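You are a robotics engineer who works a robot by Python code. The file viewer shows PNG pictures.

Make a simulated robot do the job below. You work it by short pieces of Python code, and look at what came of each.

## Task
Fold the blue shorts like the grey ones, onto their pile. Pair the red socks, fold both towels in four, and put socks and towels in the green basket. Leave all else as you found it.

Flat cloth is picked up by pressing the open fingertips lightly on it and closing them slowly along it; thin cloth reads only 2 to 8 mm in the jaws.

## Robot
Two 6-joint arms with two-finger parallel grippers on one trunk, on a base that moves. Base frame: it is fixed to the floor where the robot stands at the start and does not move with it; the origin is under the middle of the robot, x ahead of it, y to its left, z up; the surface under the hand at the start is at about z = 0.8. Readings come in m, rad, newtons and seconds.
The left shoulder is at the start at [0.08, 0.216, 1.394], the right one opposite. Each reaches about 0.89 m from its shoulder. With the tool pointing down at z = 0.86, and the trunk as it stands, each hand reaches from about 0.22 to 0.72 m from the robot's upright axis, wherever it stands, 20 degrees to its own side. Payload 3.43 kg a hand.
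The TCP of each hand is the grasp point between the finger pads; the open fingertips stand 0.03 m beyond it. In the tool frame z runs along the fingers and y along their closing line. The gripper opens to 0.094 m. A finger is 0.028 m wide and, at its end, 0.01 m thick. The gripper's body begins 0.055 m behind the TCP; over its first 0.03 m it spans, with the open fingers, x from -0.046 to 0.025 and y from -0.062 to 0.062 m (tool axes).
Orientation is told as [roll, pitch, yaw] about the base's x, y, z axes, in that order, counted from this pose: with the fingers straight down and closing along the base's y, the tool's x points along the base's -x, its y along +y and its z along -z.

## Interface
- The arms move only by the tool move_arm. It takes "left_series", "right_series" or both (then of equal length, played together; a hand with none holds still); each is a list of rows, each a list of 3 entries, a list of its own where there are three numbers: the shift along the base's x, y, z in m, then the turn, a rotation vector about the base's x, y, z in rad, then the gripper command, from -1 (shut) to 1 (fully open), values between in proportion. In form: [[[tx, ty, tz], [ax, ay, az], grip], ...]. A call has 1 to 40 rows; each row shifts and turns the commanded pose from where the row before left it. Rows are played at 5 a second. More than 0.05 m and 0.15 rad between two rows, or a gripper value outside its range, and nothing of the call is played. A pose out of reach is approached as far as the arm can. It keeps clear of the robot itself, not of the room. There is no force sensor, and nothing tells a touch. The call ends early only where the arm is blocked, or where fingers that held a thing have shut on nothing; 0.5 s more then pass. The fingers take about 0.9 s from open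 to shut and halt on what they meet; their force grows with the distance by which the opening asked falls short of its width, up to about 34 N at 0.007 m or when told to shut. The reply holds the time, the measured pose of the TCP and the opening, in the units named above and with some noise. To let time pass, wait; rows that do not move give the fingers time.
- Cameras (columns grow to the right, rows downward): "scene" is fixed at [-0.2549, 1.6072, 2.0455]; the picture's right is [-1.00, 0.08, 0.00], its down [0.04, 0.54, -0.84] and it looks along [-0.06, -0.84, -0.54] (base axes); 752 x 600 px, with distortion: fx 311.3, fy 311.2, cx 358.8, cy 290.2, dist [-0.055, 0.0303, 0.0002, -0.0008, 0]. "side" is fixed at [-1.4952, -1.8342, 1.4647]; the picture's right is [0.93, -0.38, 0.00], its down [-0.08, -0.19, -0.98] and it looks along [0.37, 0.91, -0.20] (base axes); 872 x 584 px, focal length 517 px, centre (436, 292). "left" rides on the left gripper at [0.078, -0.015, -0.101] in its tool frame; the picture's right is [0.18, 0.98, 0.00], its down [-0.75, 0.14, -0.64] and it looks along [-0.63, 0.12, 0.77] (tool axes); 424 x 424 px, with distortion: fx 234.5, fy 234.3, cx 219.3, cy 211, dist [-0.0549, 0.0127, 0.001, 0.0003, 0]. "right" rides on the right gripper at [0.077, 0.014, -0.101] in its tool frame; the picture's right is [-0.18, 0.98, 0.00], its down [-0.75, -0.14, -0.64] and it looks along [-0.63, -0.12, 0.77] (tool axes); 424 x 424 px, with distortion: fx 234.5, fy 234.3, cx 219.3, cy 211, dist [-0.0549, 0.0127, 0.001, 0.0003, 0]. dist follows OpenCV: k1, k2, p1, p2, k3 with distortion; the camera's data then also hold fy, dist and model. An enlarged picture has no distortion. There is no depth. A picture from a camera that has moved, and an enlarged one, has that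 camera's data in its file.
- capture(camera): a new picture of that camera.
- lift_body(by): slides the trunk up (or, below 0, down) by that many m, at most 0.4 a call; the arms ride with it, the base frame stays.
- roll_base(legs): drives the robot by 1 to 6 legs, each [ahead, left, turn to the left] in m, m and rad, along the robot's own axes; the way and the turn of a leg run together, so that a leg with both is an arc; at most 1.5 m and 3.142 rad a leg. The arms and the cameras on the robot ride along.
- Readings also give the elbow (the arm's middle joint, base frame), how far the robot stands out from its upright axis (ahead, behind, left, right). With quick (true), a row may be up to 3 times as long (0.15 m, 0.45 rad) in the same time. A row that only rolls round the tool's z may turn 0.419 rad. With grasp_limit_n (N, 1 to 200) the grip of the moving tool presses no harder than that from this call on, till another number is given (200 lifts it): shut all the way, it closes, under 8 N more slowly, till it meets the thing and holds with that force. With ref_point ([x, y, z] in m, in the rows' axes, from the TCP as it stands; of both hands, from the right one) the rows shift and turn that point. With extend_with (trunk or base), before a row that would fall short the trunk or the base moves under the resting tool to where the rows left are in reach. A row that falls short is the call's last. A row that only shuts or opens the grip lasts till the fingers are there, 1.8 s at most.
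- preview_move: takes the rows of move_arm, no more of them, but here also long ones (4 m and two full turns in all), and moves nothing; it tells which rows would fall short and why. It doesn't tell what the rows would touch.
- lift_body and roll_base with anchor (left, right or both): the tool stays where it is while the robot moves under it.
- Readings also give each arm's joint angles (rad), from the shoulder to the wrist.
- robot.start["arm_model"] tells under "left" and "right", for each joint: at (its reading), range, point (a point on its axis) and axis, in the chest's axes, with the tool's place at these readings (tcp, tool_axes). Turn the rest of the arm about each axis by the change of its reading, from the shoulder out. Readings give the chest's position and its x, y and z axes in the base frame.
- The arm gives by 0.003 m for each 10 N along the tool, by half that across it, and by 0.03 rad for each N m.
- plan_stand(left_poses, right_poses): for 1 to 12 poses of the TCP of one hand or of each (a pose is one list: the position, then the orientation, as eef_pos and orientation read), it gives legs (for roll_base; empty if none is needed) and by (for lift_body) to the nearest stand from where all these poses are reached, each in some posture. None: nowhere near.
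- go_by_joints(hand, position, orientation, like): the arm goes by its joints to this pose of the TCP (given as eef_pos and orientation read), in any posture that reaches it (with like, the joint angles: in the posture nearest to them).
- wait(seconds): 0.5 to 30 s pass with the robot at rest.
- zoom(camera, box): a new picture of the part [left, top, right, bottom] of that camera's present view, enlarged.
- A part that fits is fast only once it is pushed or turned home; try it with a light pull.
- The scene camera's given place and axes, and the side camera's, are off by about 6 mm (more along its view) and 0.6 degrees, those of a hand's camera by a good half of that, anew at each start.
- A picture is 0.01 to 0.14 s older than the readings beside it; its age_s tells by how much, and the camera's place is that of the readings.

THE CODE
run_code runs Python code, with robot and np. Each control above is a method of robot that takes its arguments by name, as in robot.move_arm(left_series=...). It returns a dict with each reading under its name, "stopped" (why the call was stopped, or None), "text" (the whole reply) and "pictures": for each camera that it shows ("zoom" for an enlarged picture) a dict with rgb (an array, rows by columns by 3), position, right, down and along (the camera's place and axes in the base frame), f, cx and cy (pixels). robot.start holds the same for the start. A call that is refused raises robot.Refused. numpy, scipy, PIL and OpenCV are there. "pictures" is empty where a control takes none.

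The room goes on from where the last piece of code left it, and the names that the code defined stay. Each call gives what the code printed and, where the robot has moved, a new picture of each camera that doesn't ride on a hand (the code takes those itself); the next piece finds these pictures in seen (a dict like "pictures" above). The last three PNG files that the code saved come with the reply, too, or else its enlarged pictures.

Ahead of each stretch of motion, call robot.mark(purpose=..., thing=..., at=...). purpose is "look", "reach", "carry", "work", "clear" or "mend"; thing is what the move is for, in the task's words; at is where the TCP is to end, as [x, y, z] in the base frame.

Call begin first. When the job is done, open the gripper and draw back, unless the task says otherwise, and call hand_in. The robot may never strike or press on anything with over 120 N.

Request:
begin()

```text
The code runs in /workdir/runs/start0.
t: 0.0
left_eef_pos: [0.568, 0.2596, 0.9745]
left_orientation: [0.0, 0.002, 0.0]
left_grip_width: 0.094
left_joint angles: [0.089, 0.433, 0.0, 1.567, 0.0, -2.002, -0.089]
left_elbow: [0.265, 0.232, 1.081]
right_eef_pos: [0.557, -0.1893, 0.9119]
right_orientation: [0.0, -0.002, -0.002]
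right_grip_width: 0.094
right_joint angles: [-0.056, 0.358, 0.0, 1.485, 0.0, -1.841, 0.056]
right_elbow: [0.241, -0.207, 1.068]
trunk travel left (down, up): [-0.726, 0.114]
robot x, y, heading: [0.0011, 0.0007, -0.002]
stands out: [0.61, 0.33, 0.32, 0.3]
chest position: [0.0004, 0.0, 1.3943]
chest axes: [[1.0, 0.0, -0.0003], [0.0, 1.0, 0.0], [0.0003, 0.0, 1.0]]
at 0 s; pictures: scene, side
```

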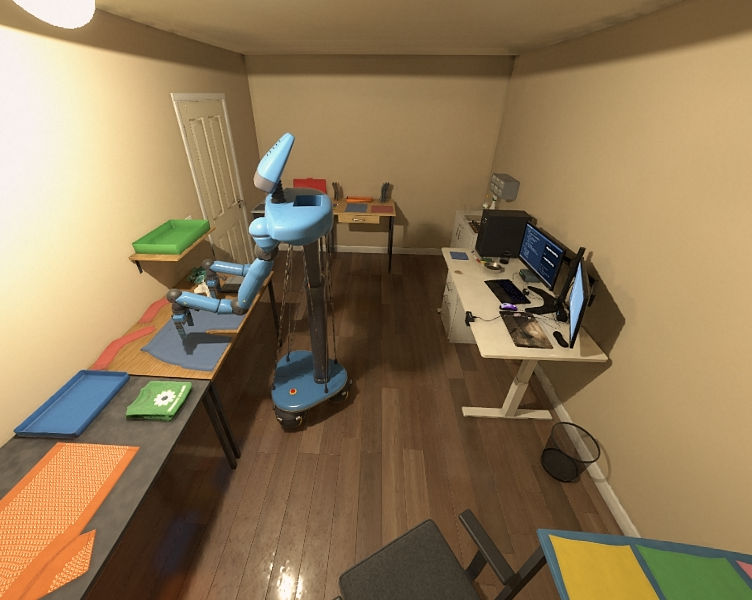

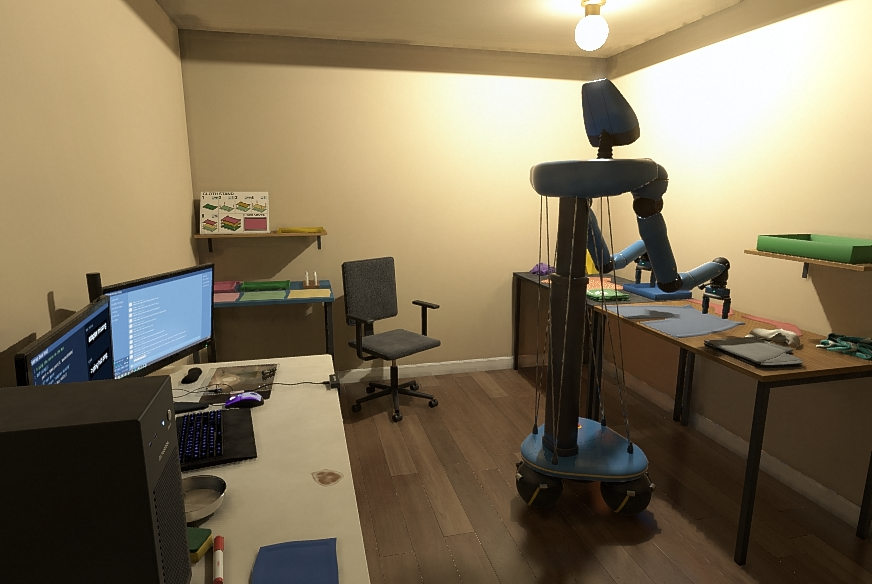

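```python
from PIL import Image
import cv2, json
print(robot.start.keys())
def save(p,name):
    Image.fromarray(p['rgb']).save(name)
z=robot.zoom(camera='scene',box=[60,200,300,420]); p=z['pictures']['zoom']; save(p,'a.png'); print({k:v for k,v in p.items() if k!='rgb'}, p['rgb'].shape)
z=robot.zoom(camera='scene',box=[0,350,250,600]); save(z['pictures']['zoom'],'b.png')
z=robot.zoom(camera='side',box=[600,220,872,400]); save(z['pictures']['zoom'],'c.png')
print(robot.start['arm_model'])
```

```text
dict_keys(['stopped', 'text', 't', 'left_eef_pos', 'left_orientation', 'left_grip_width', 'left_joint angles', 'left_elbow', 'right_eef_pos', 'right_orientation', 'right_grip_width', 'right_joint angles', 'right_elbow', 'trunk travel left (down, up)', 'robot x, y, heading', 'stands out', 'chest position', 'chest axes', 'pictures', 'arm_model'])
{'position': array([-0.2549,  1.6072,  2.0455]), 'right': array([-0.9971,  0.0756,  0.    ]), 'down': array([ 0.0408,  0.5386, -0.8416]), 'along': array([-0.0636, -0.8391, -0.5402]), 'f': 828.9, 'cx': 861.1, 'cy': 245.9, 'age_s': 0.054} (599, 752, 3)
{'left': {'at': [0.08971, 0.43371, 0.0, 1.56713, -0.00035, -2.00189, -0.08971], 'range': [[-1.8675, 1.8675], [-1.15192, 2.16421], [0.0, 0.0], [0.03491, 2.56563], [-2.86234, 2.86234], [-2.00713, 2.00713], [-3.00197, 3.00197]], 'point': [[0.0796, 0.2156, 0.1021], [0.0796, 0.2156, 0.0002], [0.1252, 0.2197, -0.0984], [0.2648, 0.2323, -0.3131], [0.3722, 0.2419, -0.3043], [0.5677, 0.2595, -0.2142], [0.5676, 0.2595, -0.2842]], 'axis': [[-0.0003, 0.0, 1.0], [0.0895, -0.996, 0.0], [0.0, 0.0, 0.0], [0.0895, -0.996, 0.0], [-0.9052, -0.0814, -0.4171], [0.0897, -0.996, -0.0004], [0.0009, -0.0003, 1.0]], 'slides': [False, False, False, False, False, False, False], 'tcp': [0.5675, 0.2595, -0.4192], 'tool_axes':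 [[-1.0, -0.0001, 0.0009], [-0.0001, 1.0, 0.0003], [-0.0009, 0.0003, -1.0]]}, 'right': {'at': [-0.05498, 0.35709, 0.0, 1.48493, 0.00035, -1.8408, 0.0562], 'range': [[-1.8675, 1.8675], [-1.15192, 2.16421], [0.0, 0.0], [0.03491, 2.56563], [-2.86234, 2.86234], [-2.00713, 2.00713], [-3.00197, 3.00197]], 'point': [[0.0796, -0.2157, 0.1021], [0.0796, -0.2157, 0.0002], [0.1176, -0.2136, -0.1016], [0.2409, -0.2068, -0.3264], [0.3485, -0.2008, -0.3348], [0.5562, -0.1894, -0.2768], [0.5563, -0.1894, -0.3468]], 'axis': [[0.0003, 0.0, -1.0], [0.055, -0.9985, 0.0], [0.0, 0.0, 0.0], [0.055, -0.9985, 0.0], [0.9619, 0.0529, 0.2682], [0.055, -0.9985, -0.0003], [0.0016, 0.0004, -1.0]], 'slides': [False, False, False, False, False, False, False], 'tcp': [0.5566, -0.1893, -0.4818], 'tool_axes': [[-1.0, 0.001, -0.0016], [0.001, 1.0, 0.0004], [0.0016, 0.0004, -1.0]]}}
at 0 s; pictures: a.png, b.png, c.png
```

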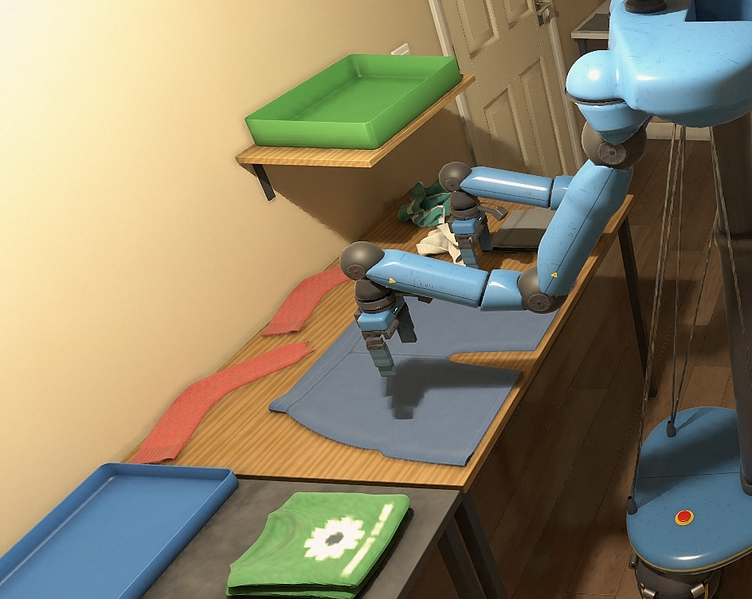

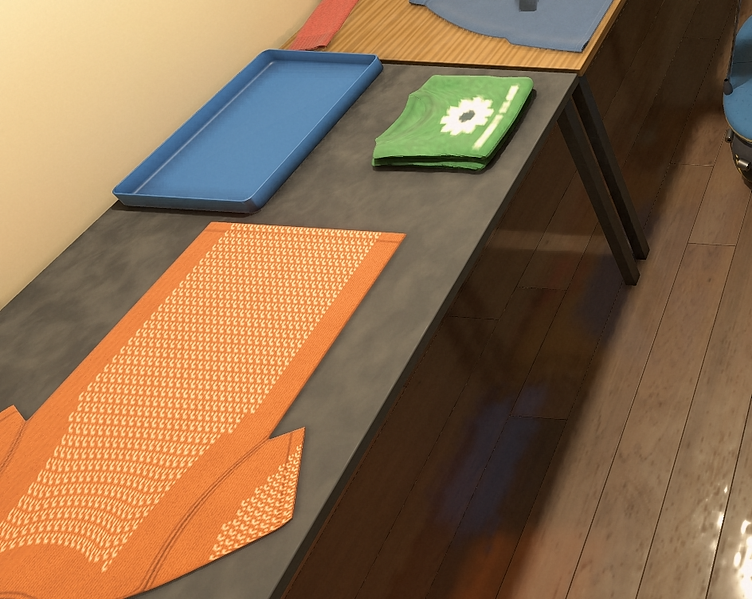

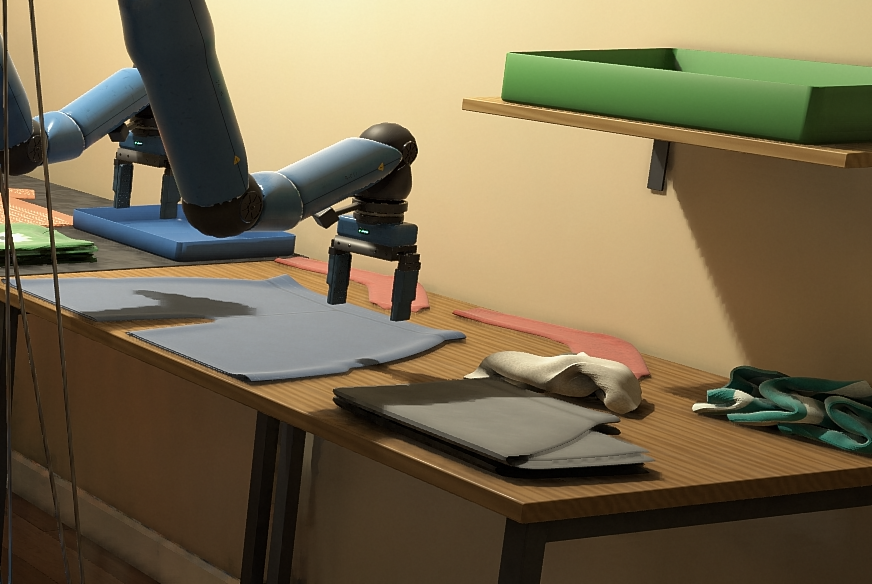

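```python
for c,n in (('left','a.png'),('right','b.png')):
    r=robot.capture(camera=c); p=r['pictures'][c]; 
    Image.fromarray(p['rgb']).resize((848,848),Image.LANCZOS).save(n); print({k:v for k,v in p.items() if k!='rgb'})
z=robot.zoom(camera='side',box=[690,300,872,390]); save(z['pictures']['zoom'],'c.png')
```

```text
{'position': array([0.4912, 0.2445, 1.0762]), 'right': array([-1.852e-01,  9.827e-01,  2.000e-04]), 'down': array([0.7544, 0.1419, 0.641 ]), 'along': array([ 0.6298,  0.1189, -0.7676]), 'f': 234.5, 'cx': 219.3, 'cy': 211.0, 'fy': 234.3, 'dist': array([-0.0549,  0.0127,  0.001 ,  0.0003,  0.    ]), 'model': 'radial', 'age_s': 0.042}
{'position': array([ 0.4793, -0.175 ,  1.0127]), 'right': array([1.842e-01, 9.829e-01, 1.000e-04]), 'down': array([ 0.7529, -0.1412,  0.6428]), 'along': array([ 0.6318, -0.1183, -0.766 ]), 'f': 234.5, 'cx': 219.3, 'cy': 211.0, 'fy': 234.3, 'dist': array([-0.0549,  0.0127,  0.001 ,  0.0003,  0.    ]), 'model': 'radial', 'age_s': 0.048}
at 0 s; pictures: a.png, b.png, c.png
```

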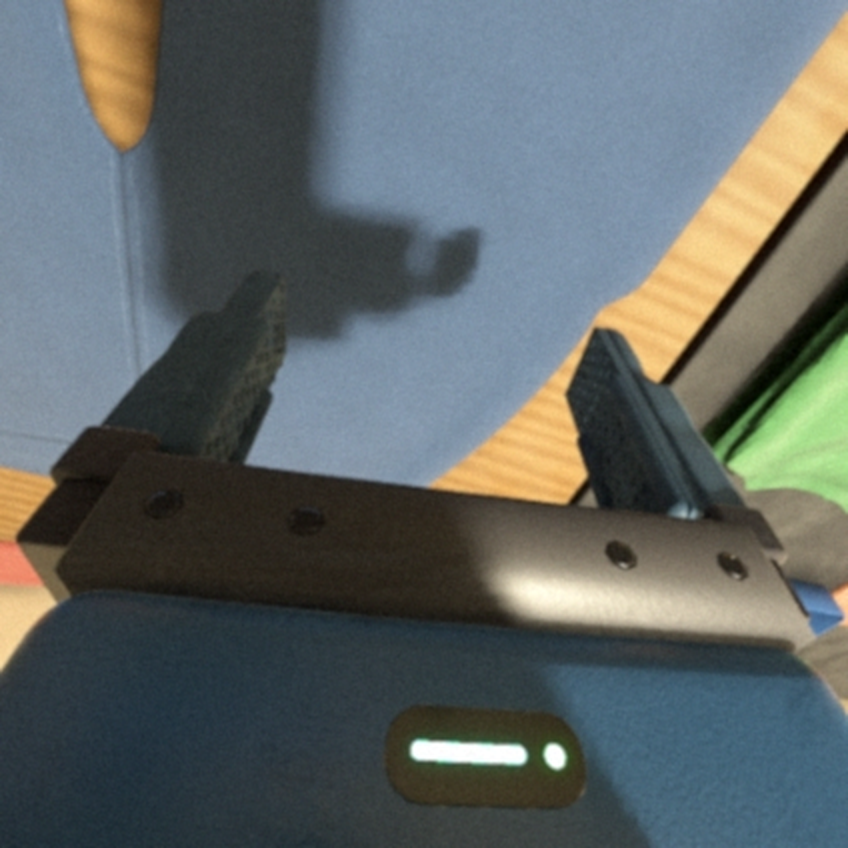

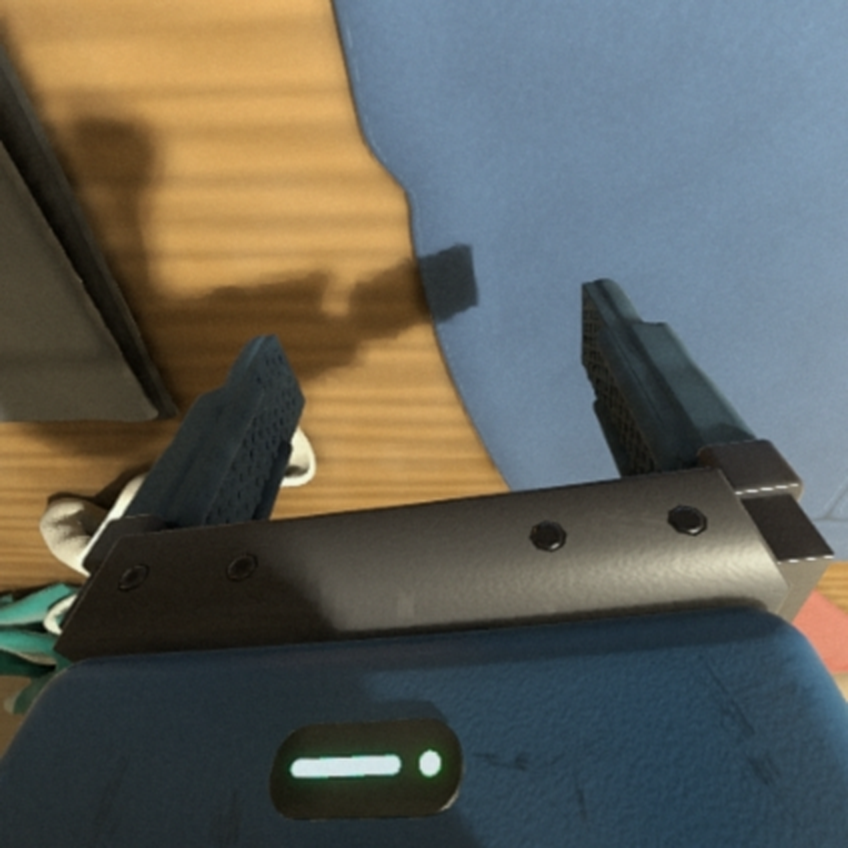

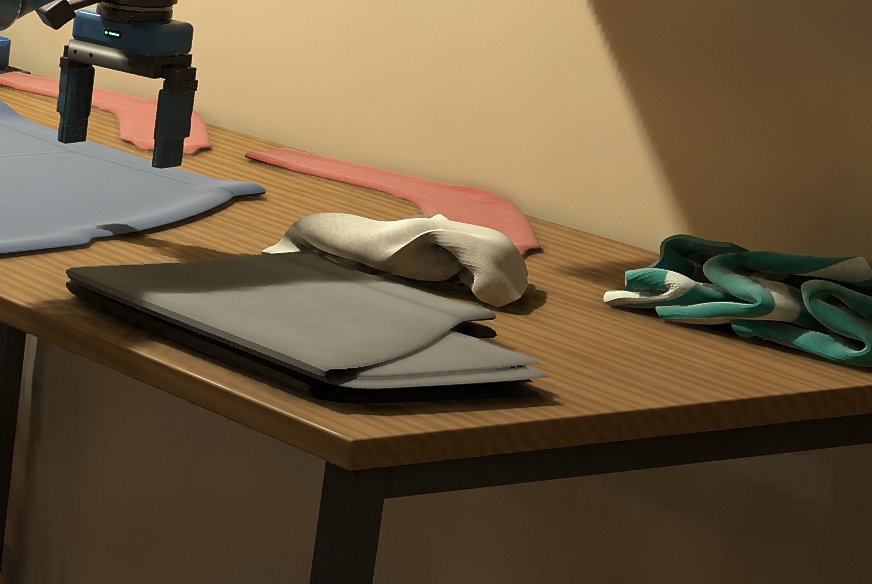

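```python
z=robot.zoom(camera='side',box=[500,230,680,330]); save(z['pictures']['zoom'],'a.png')
z=robot.zoom(camera='scene',box=[240,160,420,270]); save(z['pictures']['zoom'],'b.png')
z=robot.zoom(camera='side',box=[180,180,360,320]); save(z['pictures']['zoom'],'c.png')
```

```text
at 0 s; pictures: a.png, b.png, c.png
```

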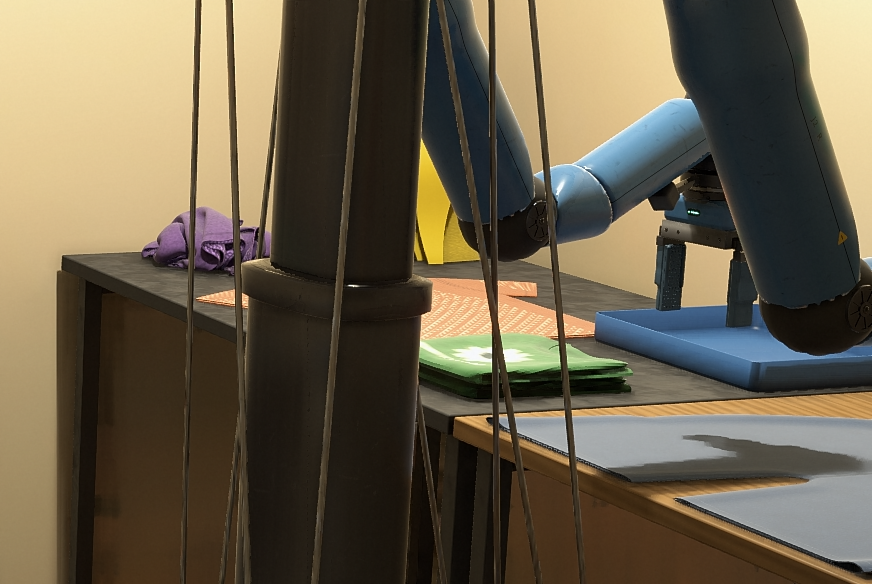

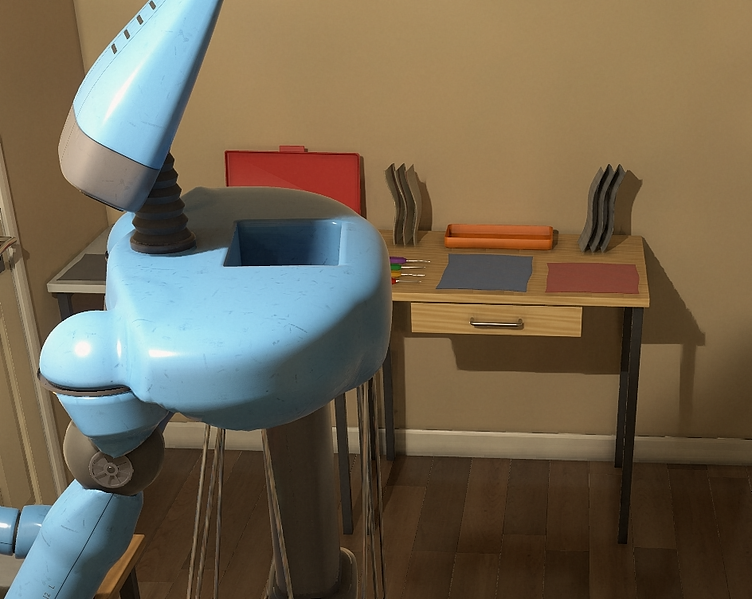

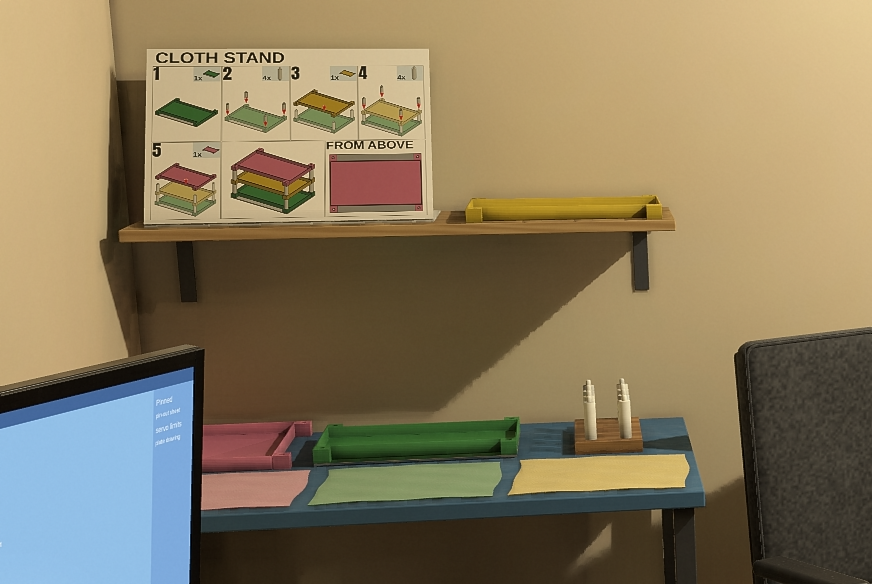

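```python
z=robot.zoom(camera='side',box=[735,315,815,365]); save(z['pictures']['zoom'],'a.png')
z=robot.zoom(camera='side',box=[800,320,872,370]); save(z['pictures']['zoom'],'b.png')
z=robot.zoom(camera='side',box=[510,240,610,305]); save(z['pictures']['zoom'],'c.png')
```

```text
at 0 s; pictures: a.png, b.png, c.png
```

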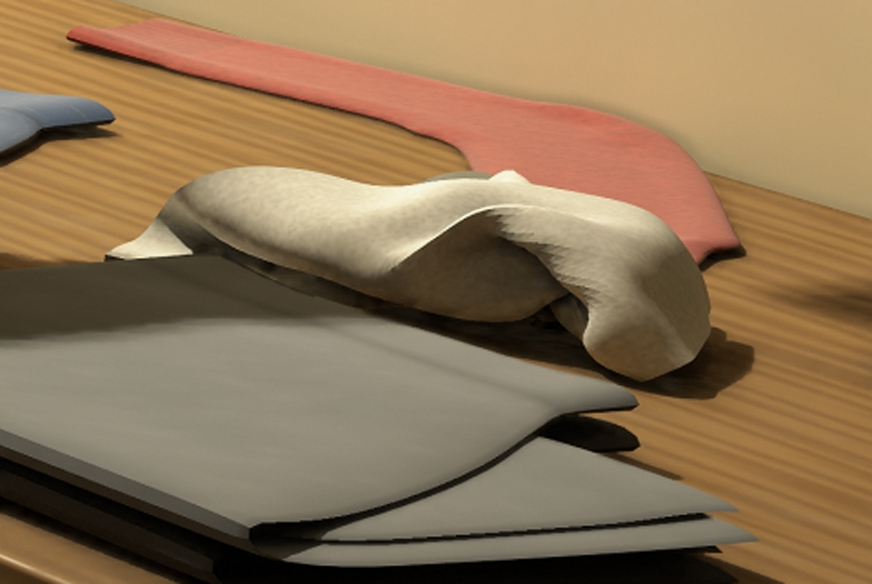

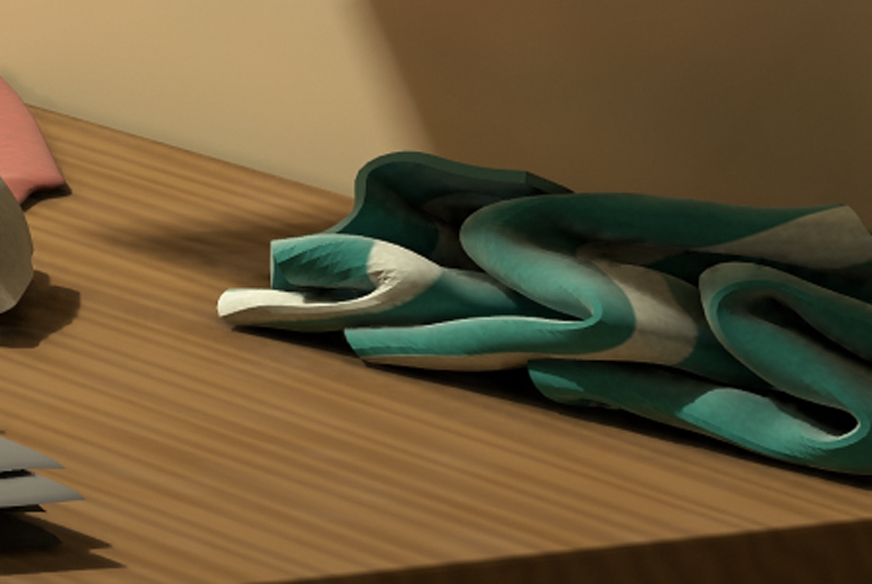

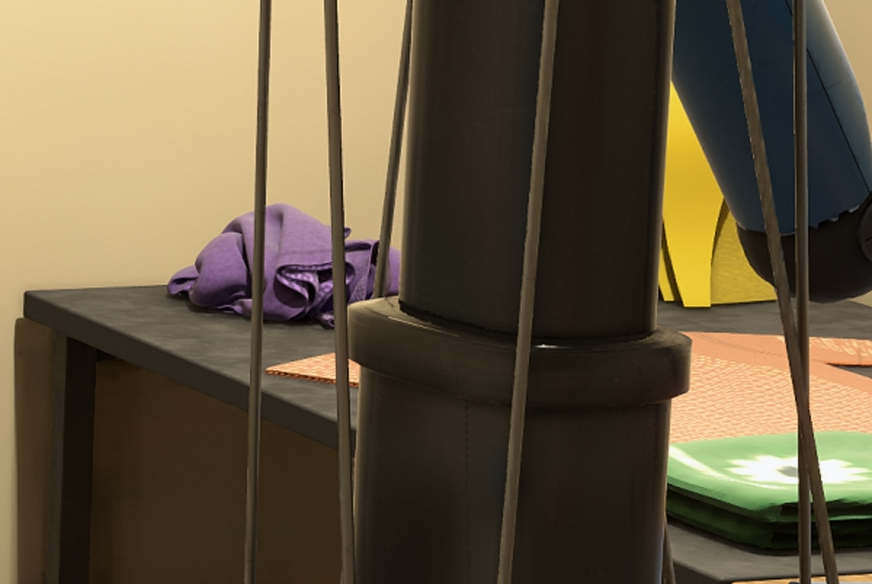

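```python
z=robot.zoom(camera='scene',box=[175,250,275,330]); save(z['pictures']['zoom'],'a.png')
z=robot.zoom(camera='scene',box=[80,290,205,390]); save(z['pictures']['zoom'],'b.png')
z=robot.zoom(camera='right',box=[0,100,200,400]); save(z['pictures']['zoom'],'c.png')
```

```text
at 0 s; pictures: a.png, b.png, c.png
```

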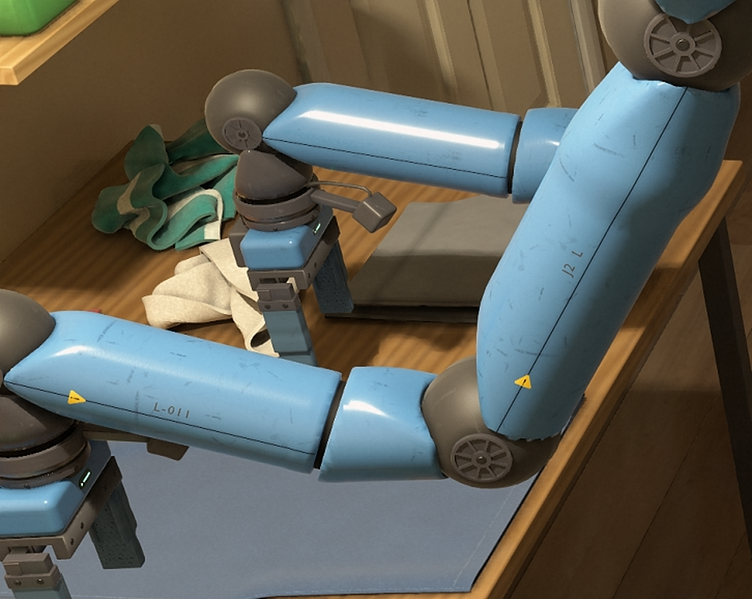

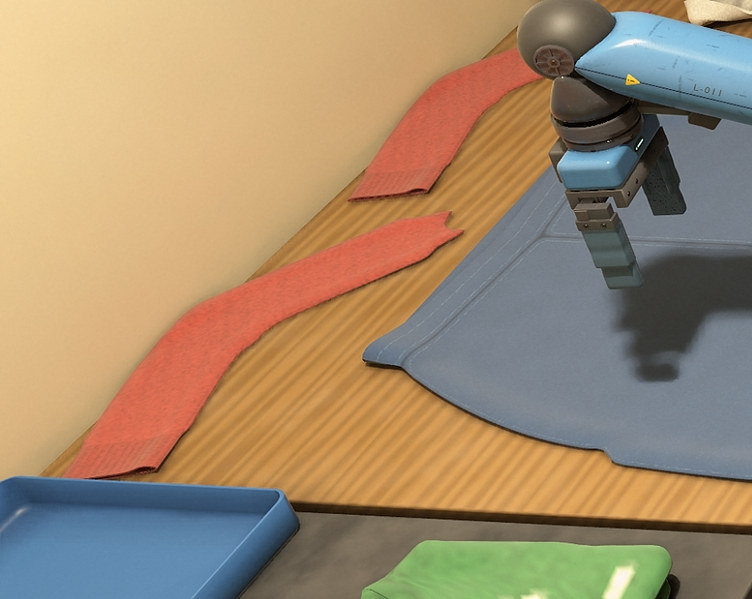

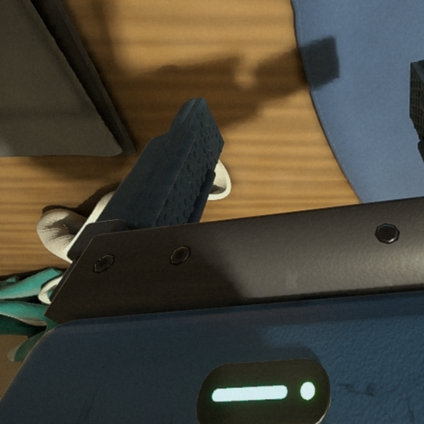

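```python
import numpy as np, cv2
from PIL import Image, ImageDraw
from scipy.spatial.transform import Rotation as Rot
def proj(p,P):
    P=np.asarray(P,float); d=P-p['position']
    x=d@p['right']; y=d@p['down']; z=d@p['along']
    xn=x/z; yn=y/z
    if p.get('dist') is not None:
        k1,k2,p1,p2,k3=p['dist']; r2=xn*xn+yn*yn
        rad=1+k1*r2+k2*r2*r2+k3*r2**3
        xd=xn*rad+2*p1*xn*yn+p2*(r2+2*xn*xn); yd=yn*rad+p1*(r2+2*yn*yn)+2*p2*xn*yn
        xn,yn=xd,yd
    u=p['f']*xn+p['cx']; v=p.get('fy',p['f'])*yn+p['cy']
    u=np.where(z>0.01,u,-1e4); v=np.where(z>0.01,v,-1e4)
    return np.stack([u,v],-1)
def ray(p,u,v):
    xd=(u-p['cx'])/p['f']; yd=(v-p['cy'])/p.get('fy',p['f']); xn,yn=xd,yd
    if p.get('dist') is not None:
        k1,k2,p1,p2,k3=p['dist']
        for _ in range(20):
            r2=xn*xn+yn*yn; rad=1+k1*r2+k2*r2*r2+k3*r2**3
            xn=(xd-(2*p1*xn*yn+p2*(r2+2*xn*xn)))/rad; yn=(yd-(p1*(r2+2*yn*yn)+2*p2*xn*yn))/rad
    d=p['along']+xn*p['right']+yn*p['down']; return d/np.linalg.norm(d)
def onz(p,u,v,z):
    d=ray(p,u,v); t=(z-p['position'][2])/d[2]; return p['position']+t*d
def tri(obs):
    A=np.zeros((3,3)); b=np.zeros(3)
    for p,u,v in obs:
        d=ray(p,u,v); M=np.eye(3)-np.outer(d,d); A+=M; b+=M@p['position']
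    X=np.linalg.solve(A,b)
    res=[np.linalg.norm(np.cross(X-p['position'],ray(p,u,v))) for p,u,v in obs]
    return X,np.round(res,4)
def ortho(p,xr,yr,z,s=800,grid=0.1,name=None):
    # picture: up = +x, left = +y
    xs=np.arange(xr[1],xr[0],-1/s); ys=np.arange(yr[1],yr[0],-1/s)
    X,Y=np.meshgrid(xs,ys,indexing='ij'); P=np.stack([X,Y,np.full_like(X,z)],-1)
    uv=proj(p,P).astype(np.float32)
    im=cv2.remap(p['rgb'],uv[...,0],uv[...,1],cv2.INTER_CUBIC)
    raw=im.copy()
    if grid:
        ov=im.copy()
        for gx in np.arange(np.ceil(xr[0]/grid-1e-6)*grid,xr[1],grid):
            r=int(round((xr[1]-gx)*s)); cv2.line(ov,(0,r),(im.shape[1],r),(255,255,255),1)
        for gy in np.arange(np.ceil(yr[0]/grid-1e-6)*grid,yr[1],grid):
            c=int(round((yr[1]-gy)*s)); cv2.line(ov,(c,0),(c,im.shape[0]),(255,255,255),1)
        im=cv2.addWeighted(ov,0.35,im,0.65,0)
        for gx in np.arange(np.ceil(xr[0]/grid-1e-6)*grid,xr[1],grid):
            r=int(round((xr[1]-gx)*s)); cv2.putText(im,'%.2f'%gx,(2,r-2),0,0.4,(255,255,0),1)
        for gy in np.arange(np.ceil(yr[0]/grid-1e-6)*grid,yr[1],grid):
            c=int(round((yr[1]-gy)*s)); cv2.putText(im,'%.2f'%gy,(c+2,12),0,0.4,(255,255,0),1)
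    if name: Image.fromarray(im).save(name)
    return im,raw
def zoom(cam,box):
    return robot.zoom(camera=cam,box=[float(b) for b in box])['pictures']['zoom']
def cap(cam):
    return robot.capture(camera=cam)['pictures'][cam]
S0=zoom('scene',[70,250,290,400]); D0=zoom('side',[590,280,872,400])
L0=cap('left'); R0=cap('right')
ortho(S0,(0.25,1.05),(-1.0,0.6),0.8,s=750,name='a.png')
ortho(D0,(0.25,1.05),(-1.0,0.6),0.8,s=750,name='b.png')
save(S0,'c.png')
```

```text
at 0 s; pictures: a.png, b.png, c.png
```

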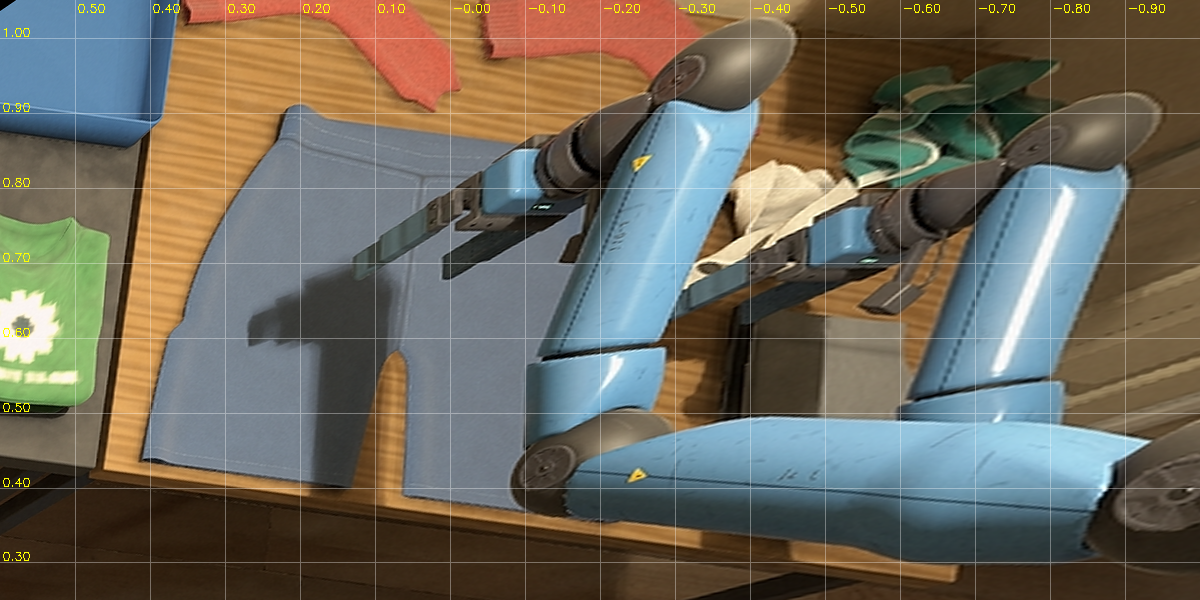

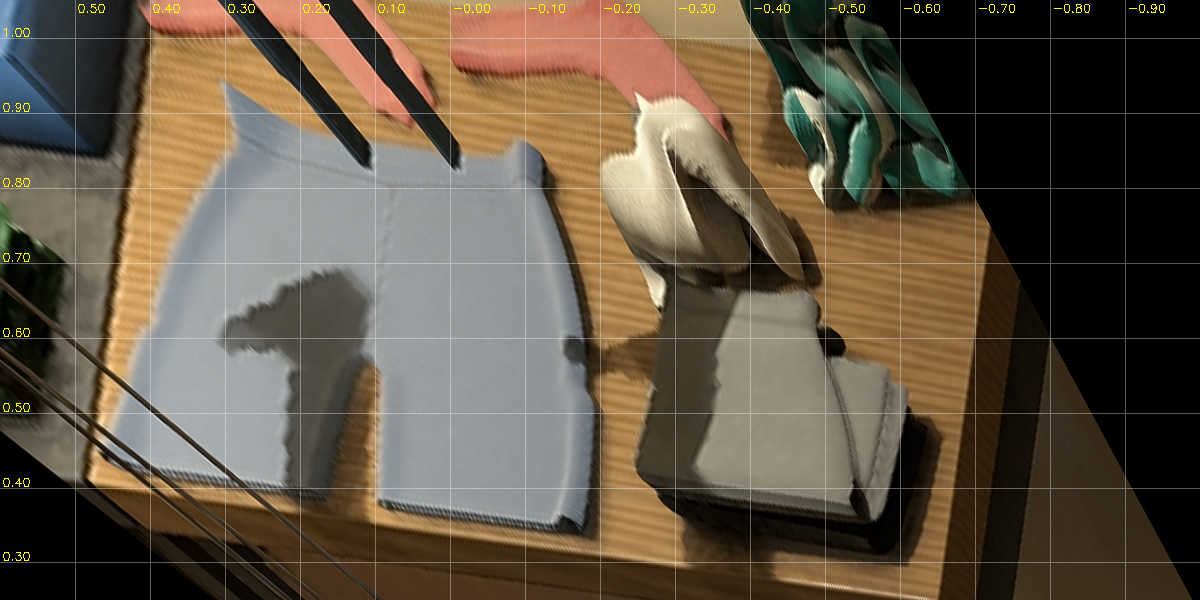

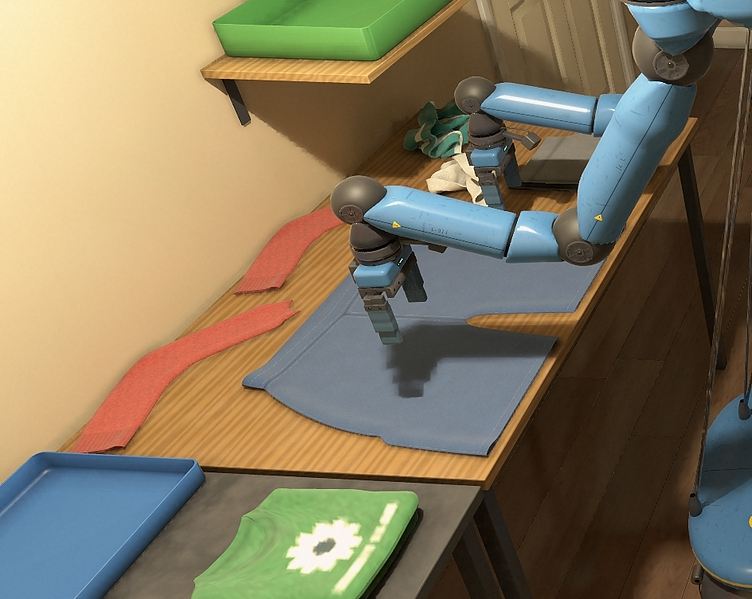

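```python
a,_=ortho(L0,(0.3,1.05),(-0.7,0.6),0.8,s=800)
b,_=ortho(R0,(0.3,1.05),(-0.7,0.6),0.8,s=800)
Image.fromarray(a).save('a.png'); Image.fromarray(b).save('b.png')
Z=zoom('scene',[150,285,235,350]); save(Z,'c.png')
for P in ([0.568,0.2596+0.052,0.9445],[0.568,0.2596-0.052,0.9445],[0.557,-0.1893+0.052,0.8819],[0.557,-0.1893-0.052,0.8819]):
    print(proj(Z,P))
```

```text
[317.91692583 489.89661482]
[381.90070549 381.41003941]
[589.88479559 156.760683  ]
[630.35229486  82.89788647]
at 0 s; pictures: a.png, b.png, c.png
```

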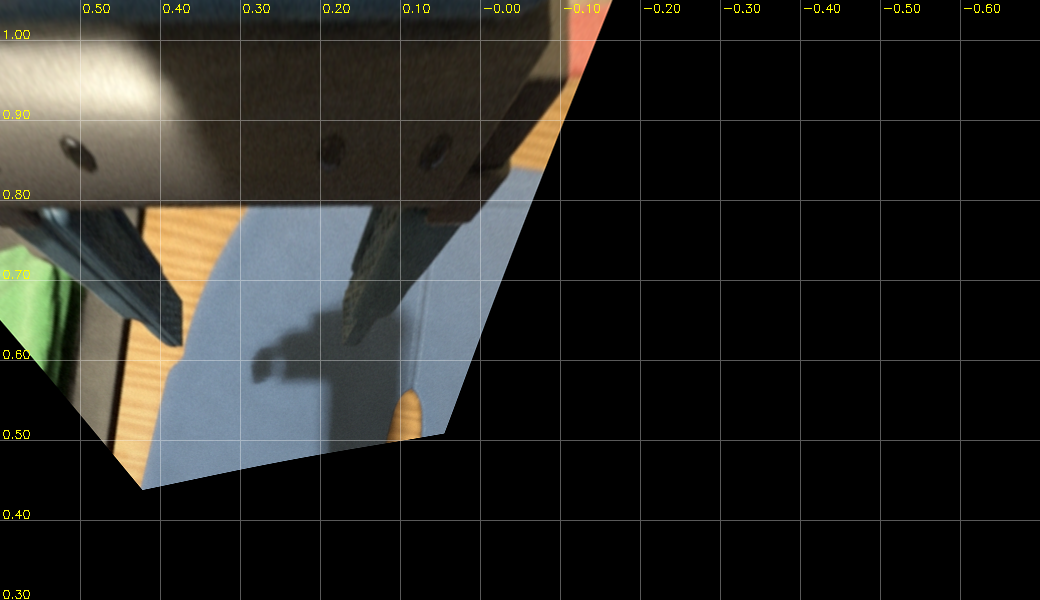

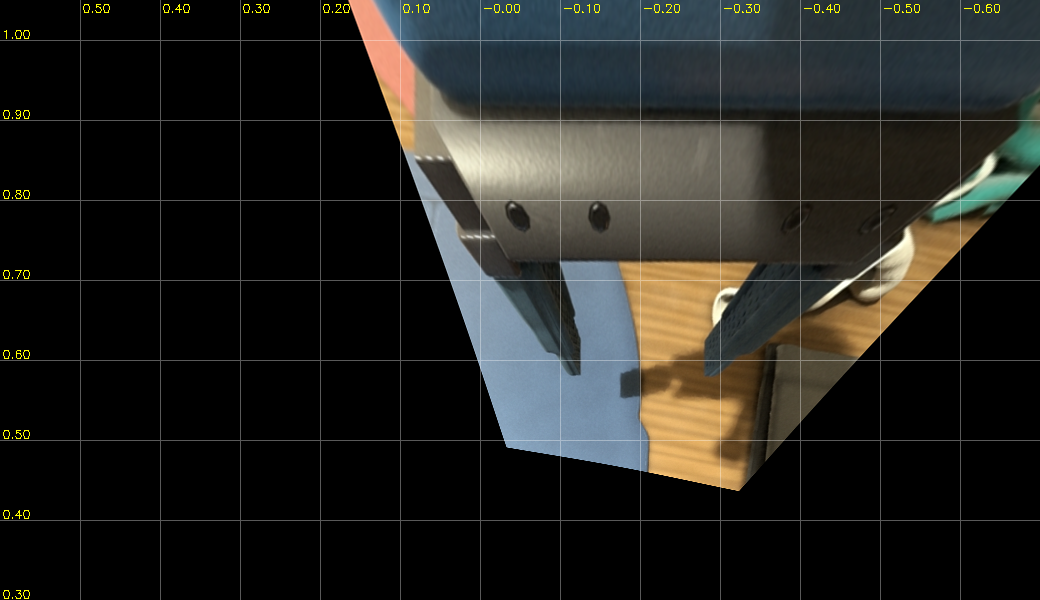

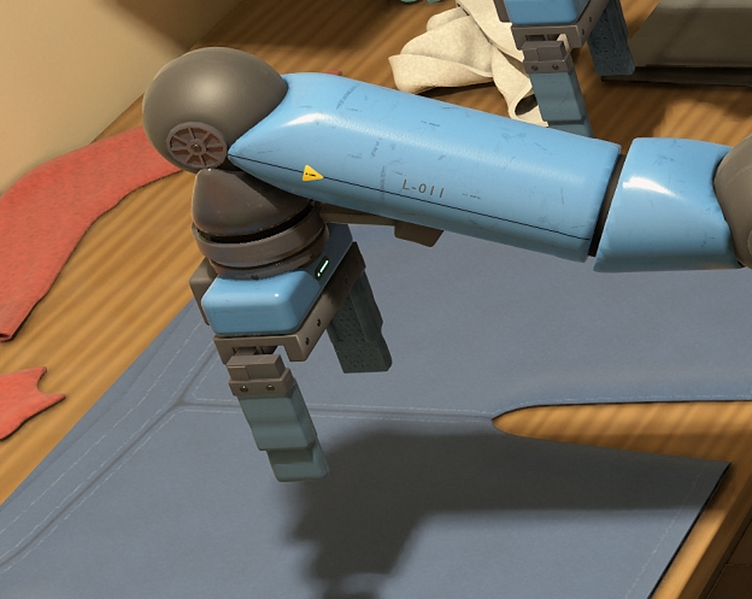

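```python
def tips(pos,ori,w):
    Rm=Rot.from_euler('xyz',ori).as_matrix()@np.diag([-1,1,-1])
    out=[]
    for sg in (1,-1):
        c=[]
        for dx,dy in ((-.014,0),(.014,0),(.014,.01),(-.014,.01)):
            c.append(np.array(pos)+Rm@np.array([dx,sg*(w/2+dy),0.03]))
        out.append(c)
    return np.array(out)
st=robot.start
def drawtips(p,st,name,sc=1):
    im=cv2.resize(p['rgb'],None,fx=sc,fy=sc,interpolation=cv2.INTER_CUBIC)
    for h in ('left','right'):
        T=tips(st[h+'_eef_pos'],st[h+'_orientation'],st[h+'_grip_width'])
        for f in T:
            uv=(proj(p,f)+0.5)*sc-0.5
            cv2.polylines(im,[np.round(uv*16).astype(np.int32)],True,(255,0,0),1,cv2.LINE_AA,4)
            print(h,uv.mean(0).round(1))
    Image.fromarray(im).save(name)
Zd=zoom('side',[625,255,745,335]); drawtips(Zd,st,'a.png')
drawtips(Z,st,'b.png')
drawtips(R0,st,'c.png',2)
```

```text
left [104.9 211.5]
left [210.2 236.1]
right [596.  428.2]
right [739.2 465.9]
left [318.  489.9]
left [382.  381.4]
right [589.7 156.8]
right [630.4  82.9]
left [793902.  -85232.2]
left [70991.8 -6314.7]
right [603.9 321.7]
right [287.5 372.6]
at 0 s; pictures: a.png, b.png, c.png
```

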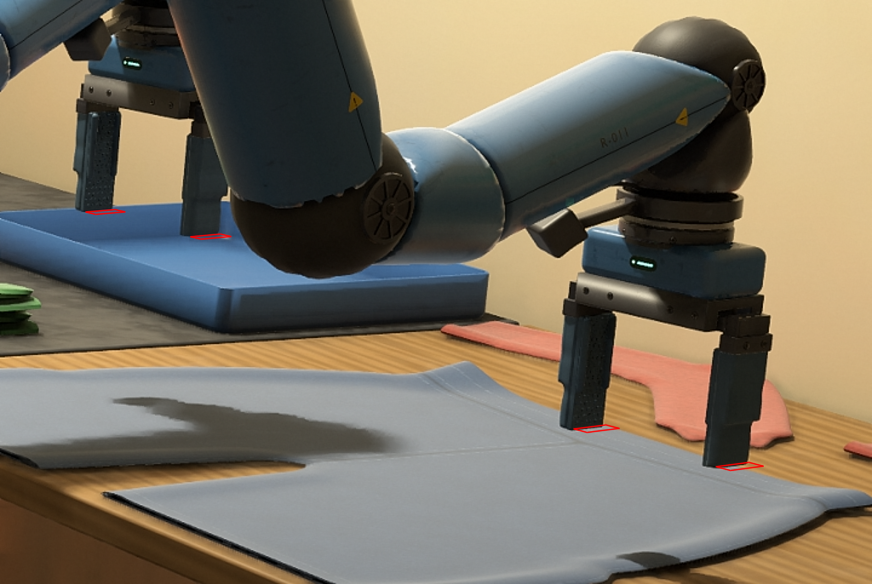

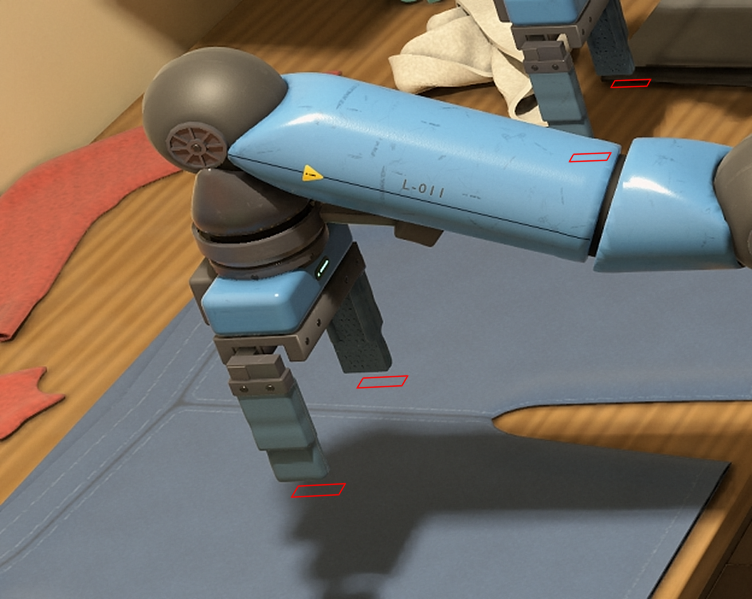

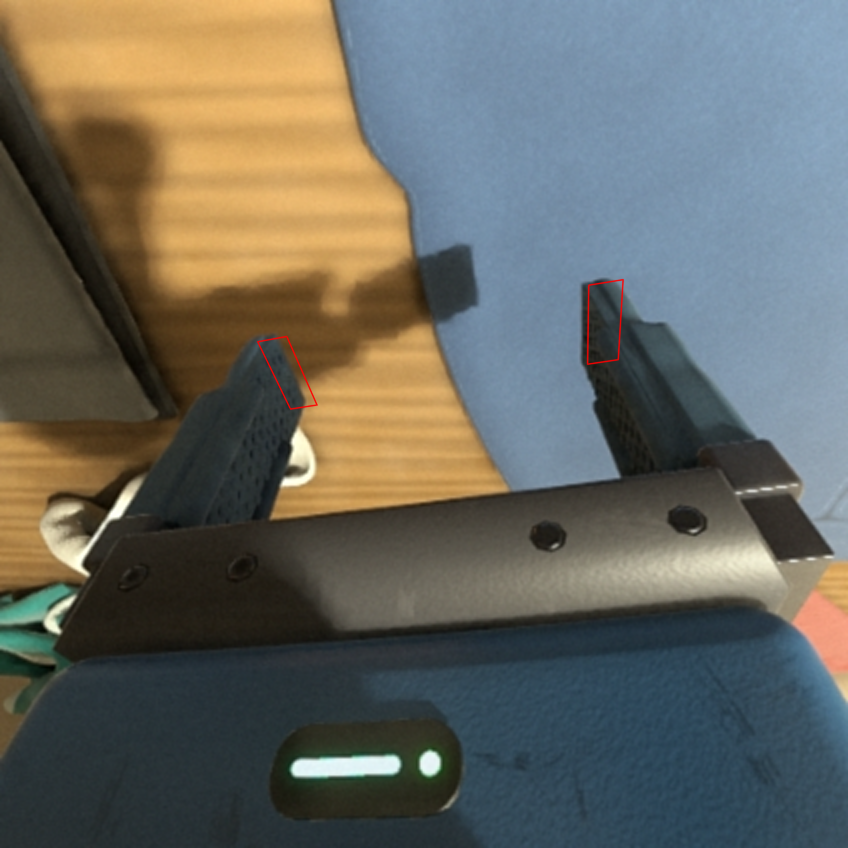

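```python
def fitrot(p,Ps,uvs):
    a=np.array([ray(p,*uv) for uv in uvs]); b=np.array([(P-p['position'])/np.linalg.norm(P-p['position']) for P in np.array(Ps)])
    w=np.mean(np.cross(a,b),0); return Rot.from_rotvec(w)
CORR={}
TL=tips(st['left_eef_pos'],st['left_orientation'],0.094).mean(1); TR=tips(st['right_eef_pos'],st['right_orientation'],0.094).mean(1)
CORR['scene']=fitrot(Z,[TL[0],TL[1],TR[1]],[(302.5,476),(366.5,368),(615.5,71)])
CORR['side']=fitrot(Zd,[TL[0],TL[1],TR[0],TR[1]],[(94,209),(200,234),(582.5,427),(726,464.5)])
print({k:np.degrees(v.as_rotvec()) for k,v in CORR.items()})
def fix(p,cam):
    q=dict(p)
    if cam in CORR:
        for k in ('right','down','along'): q[k]=CORR[cam].apply(p[k])
    return q
def zoom(cam,box):
    return fix(robot.zoom(camera=cam,box=[float(b) for b in box])['pictures']['zoom'],cam)
def cap(cam):
    return fix(robot.capture(camera=cam)['pictures'][cam],cam)
Zc=fix(Z,'scene'); Zdc=fix(Zd,'side')
print('crotch',tri([(Zc,493,422),(L0,61.5,75.5)]), tri([(Zc,493,422),(Zdc,307,465)]))
print('inner hem corner R',tri([(Zdc,104,494),(fix(S0,'scene'),576,312)]))
S1=zoom('scene',[120,210,225,280]); save(S1,'a.png')
D1=zoom('side',[735,215,872,300]); save(D1,'b.png')
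drawtips(L0,st,'c.png',2)
```

```text
{'scene': array([ 0.23355756,  0.23573485, -0.1429204 ]), 'side': array([-0.03246545, -0.0102868 , -0.15134177])}
crotch (array([0.56614928, 0.0858267 , 0.79567411]), array([0.001, 0.001])) (array([0.56562747, 0.08984994, 0.79977054]), array([0.0013, 0.0013]))
inner hem corner R (array([0.3723652 , 0.07904901, 0.80098074]), array([0.0011, 0.0011]))
left [592.9 370.4]
left [277.3 318.6]
right [-1306.8  -163.2]
right [-4972.  -1193.8]
at 0 s; pictures: a.png, b.png, c.png
```

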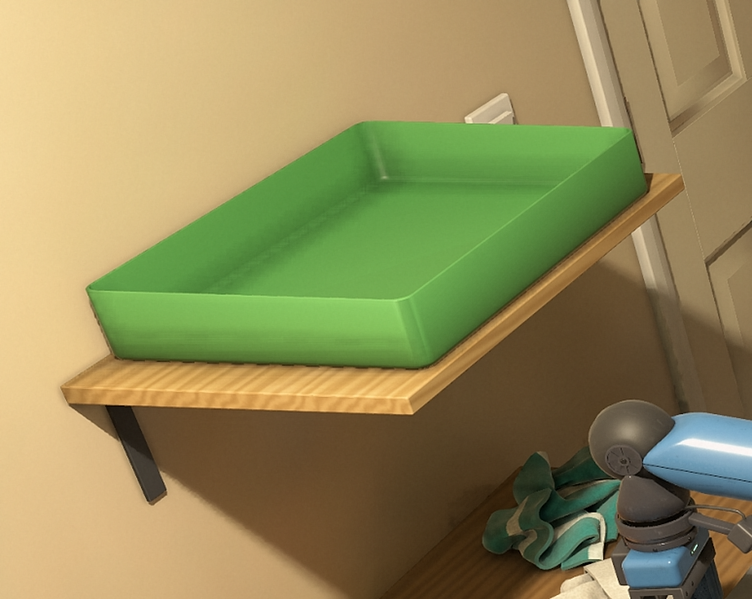

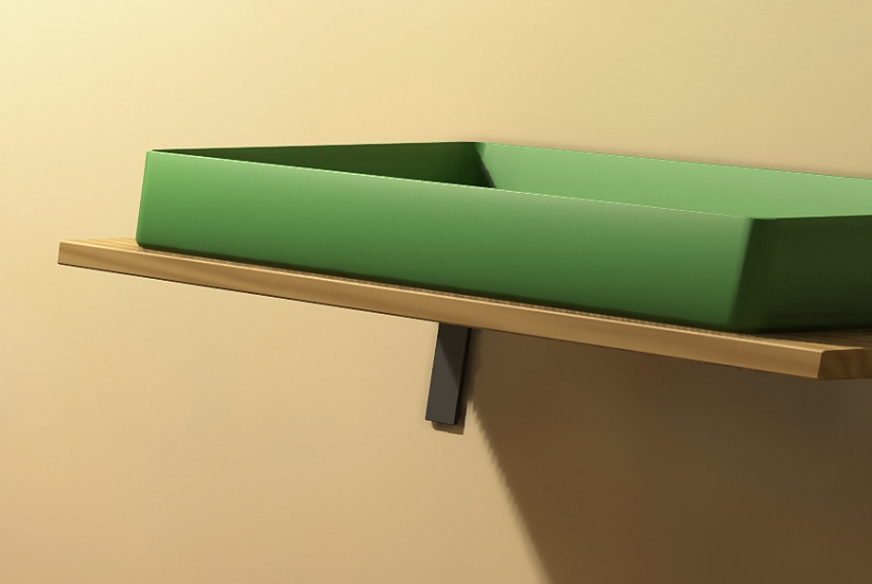

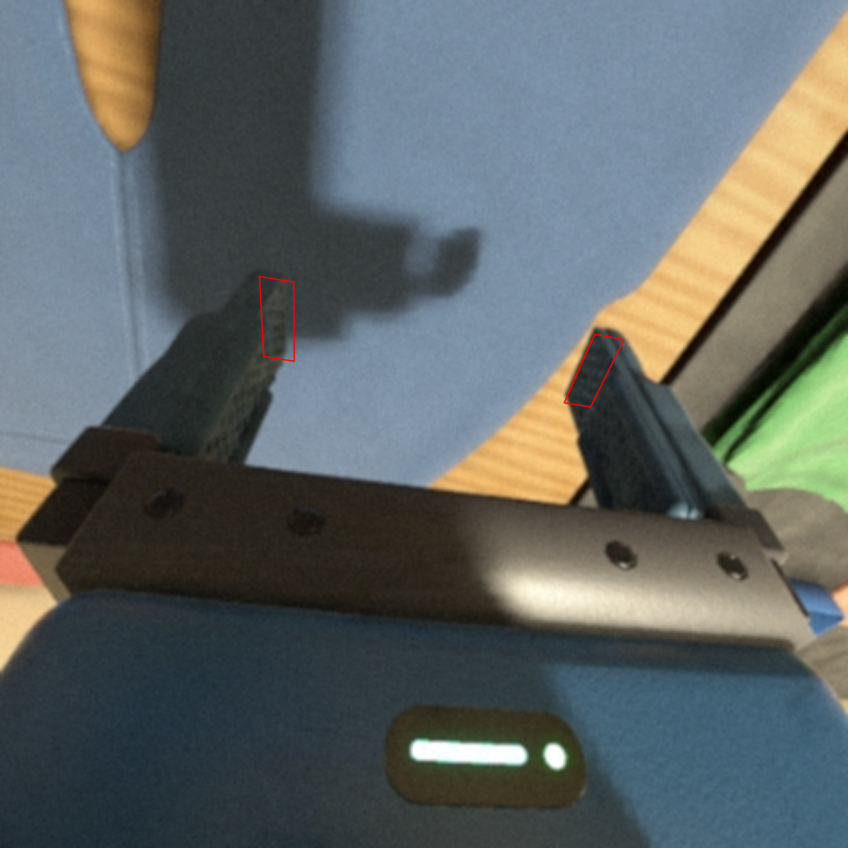

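```python
np.set_printoptions(precision=4,suppress=True)
print('shelf front-left top',tri([(S1,411,400),(D1,60,242)]))
print('shelf front-right top',tri([(S1,682,176),(D1,821,350)]))
print('basket front-left rim',tri([(S1,404,299),(D1,149,151)]))
print('basket front-right rim',tri([(S1,630,128),(D1,753,218)]))
print('basket back-left rim',tri([(S1,88,289),(D1,478,142)]))
S0c=fix(S0,'scene'); D0c=fix(D0,'side')
D2=zoom('side',[690,300,872,390])
print('table front right',tri([(S0c,697,119),(D2,352,441)]))
print('table front left',onz(S0c,487,481,0.795))
a,_=ortho(S0c,(0.2,1.2),(-0.9,0.6),0.797,s=750,name='a.png')
a,_=ortho(D0c,(0.2,1.2),(-0.9,0.6),0.797,s=750,name='b.png')
a,_=ortho(D2,(0.25,0.75),(-0.75,-0.2),0.83,s=1400,name='c.png',grid=0.05)
```

```text
shelf front-left top (array([ 0.7262, -0.167 ,  1.1757]), array([0.0017, 0.0017]))
shelf front-right top (array([ 0.6544, -0.6966,  1.1759]), array([0.0019, 0.0019]))
basket front-left rim (array([ 0.7323, -0.2222,  1.247 ]), array([0.001, 0.001]))
basket front-right rim (array([ 0.6726, -0.6422,  1.2478]), array([0.0008, 0.0008]))
basket back-left rim (array([ 1.0209, -0.2639,  1.2469]), array([0.0011, 0.0011]))
table front right (array([ 0.2611, -0.649 ,  0.7951]), array([0.0004, 0.0004]))
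table front left [0.4106 0.4707 0.795 ]
at 0 s; pictures: a.png, b.png, c.png
```

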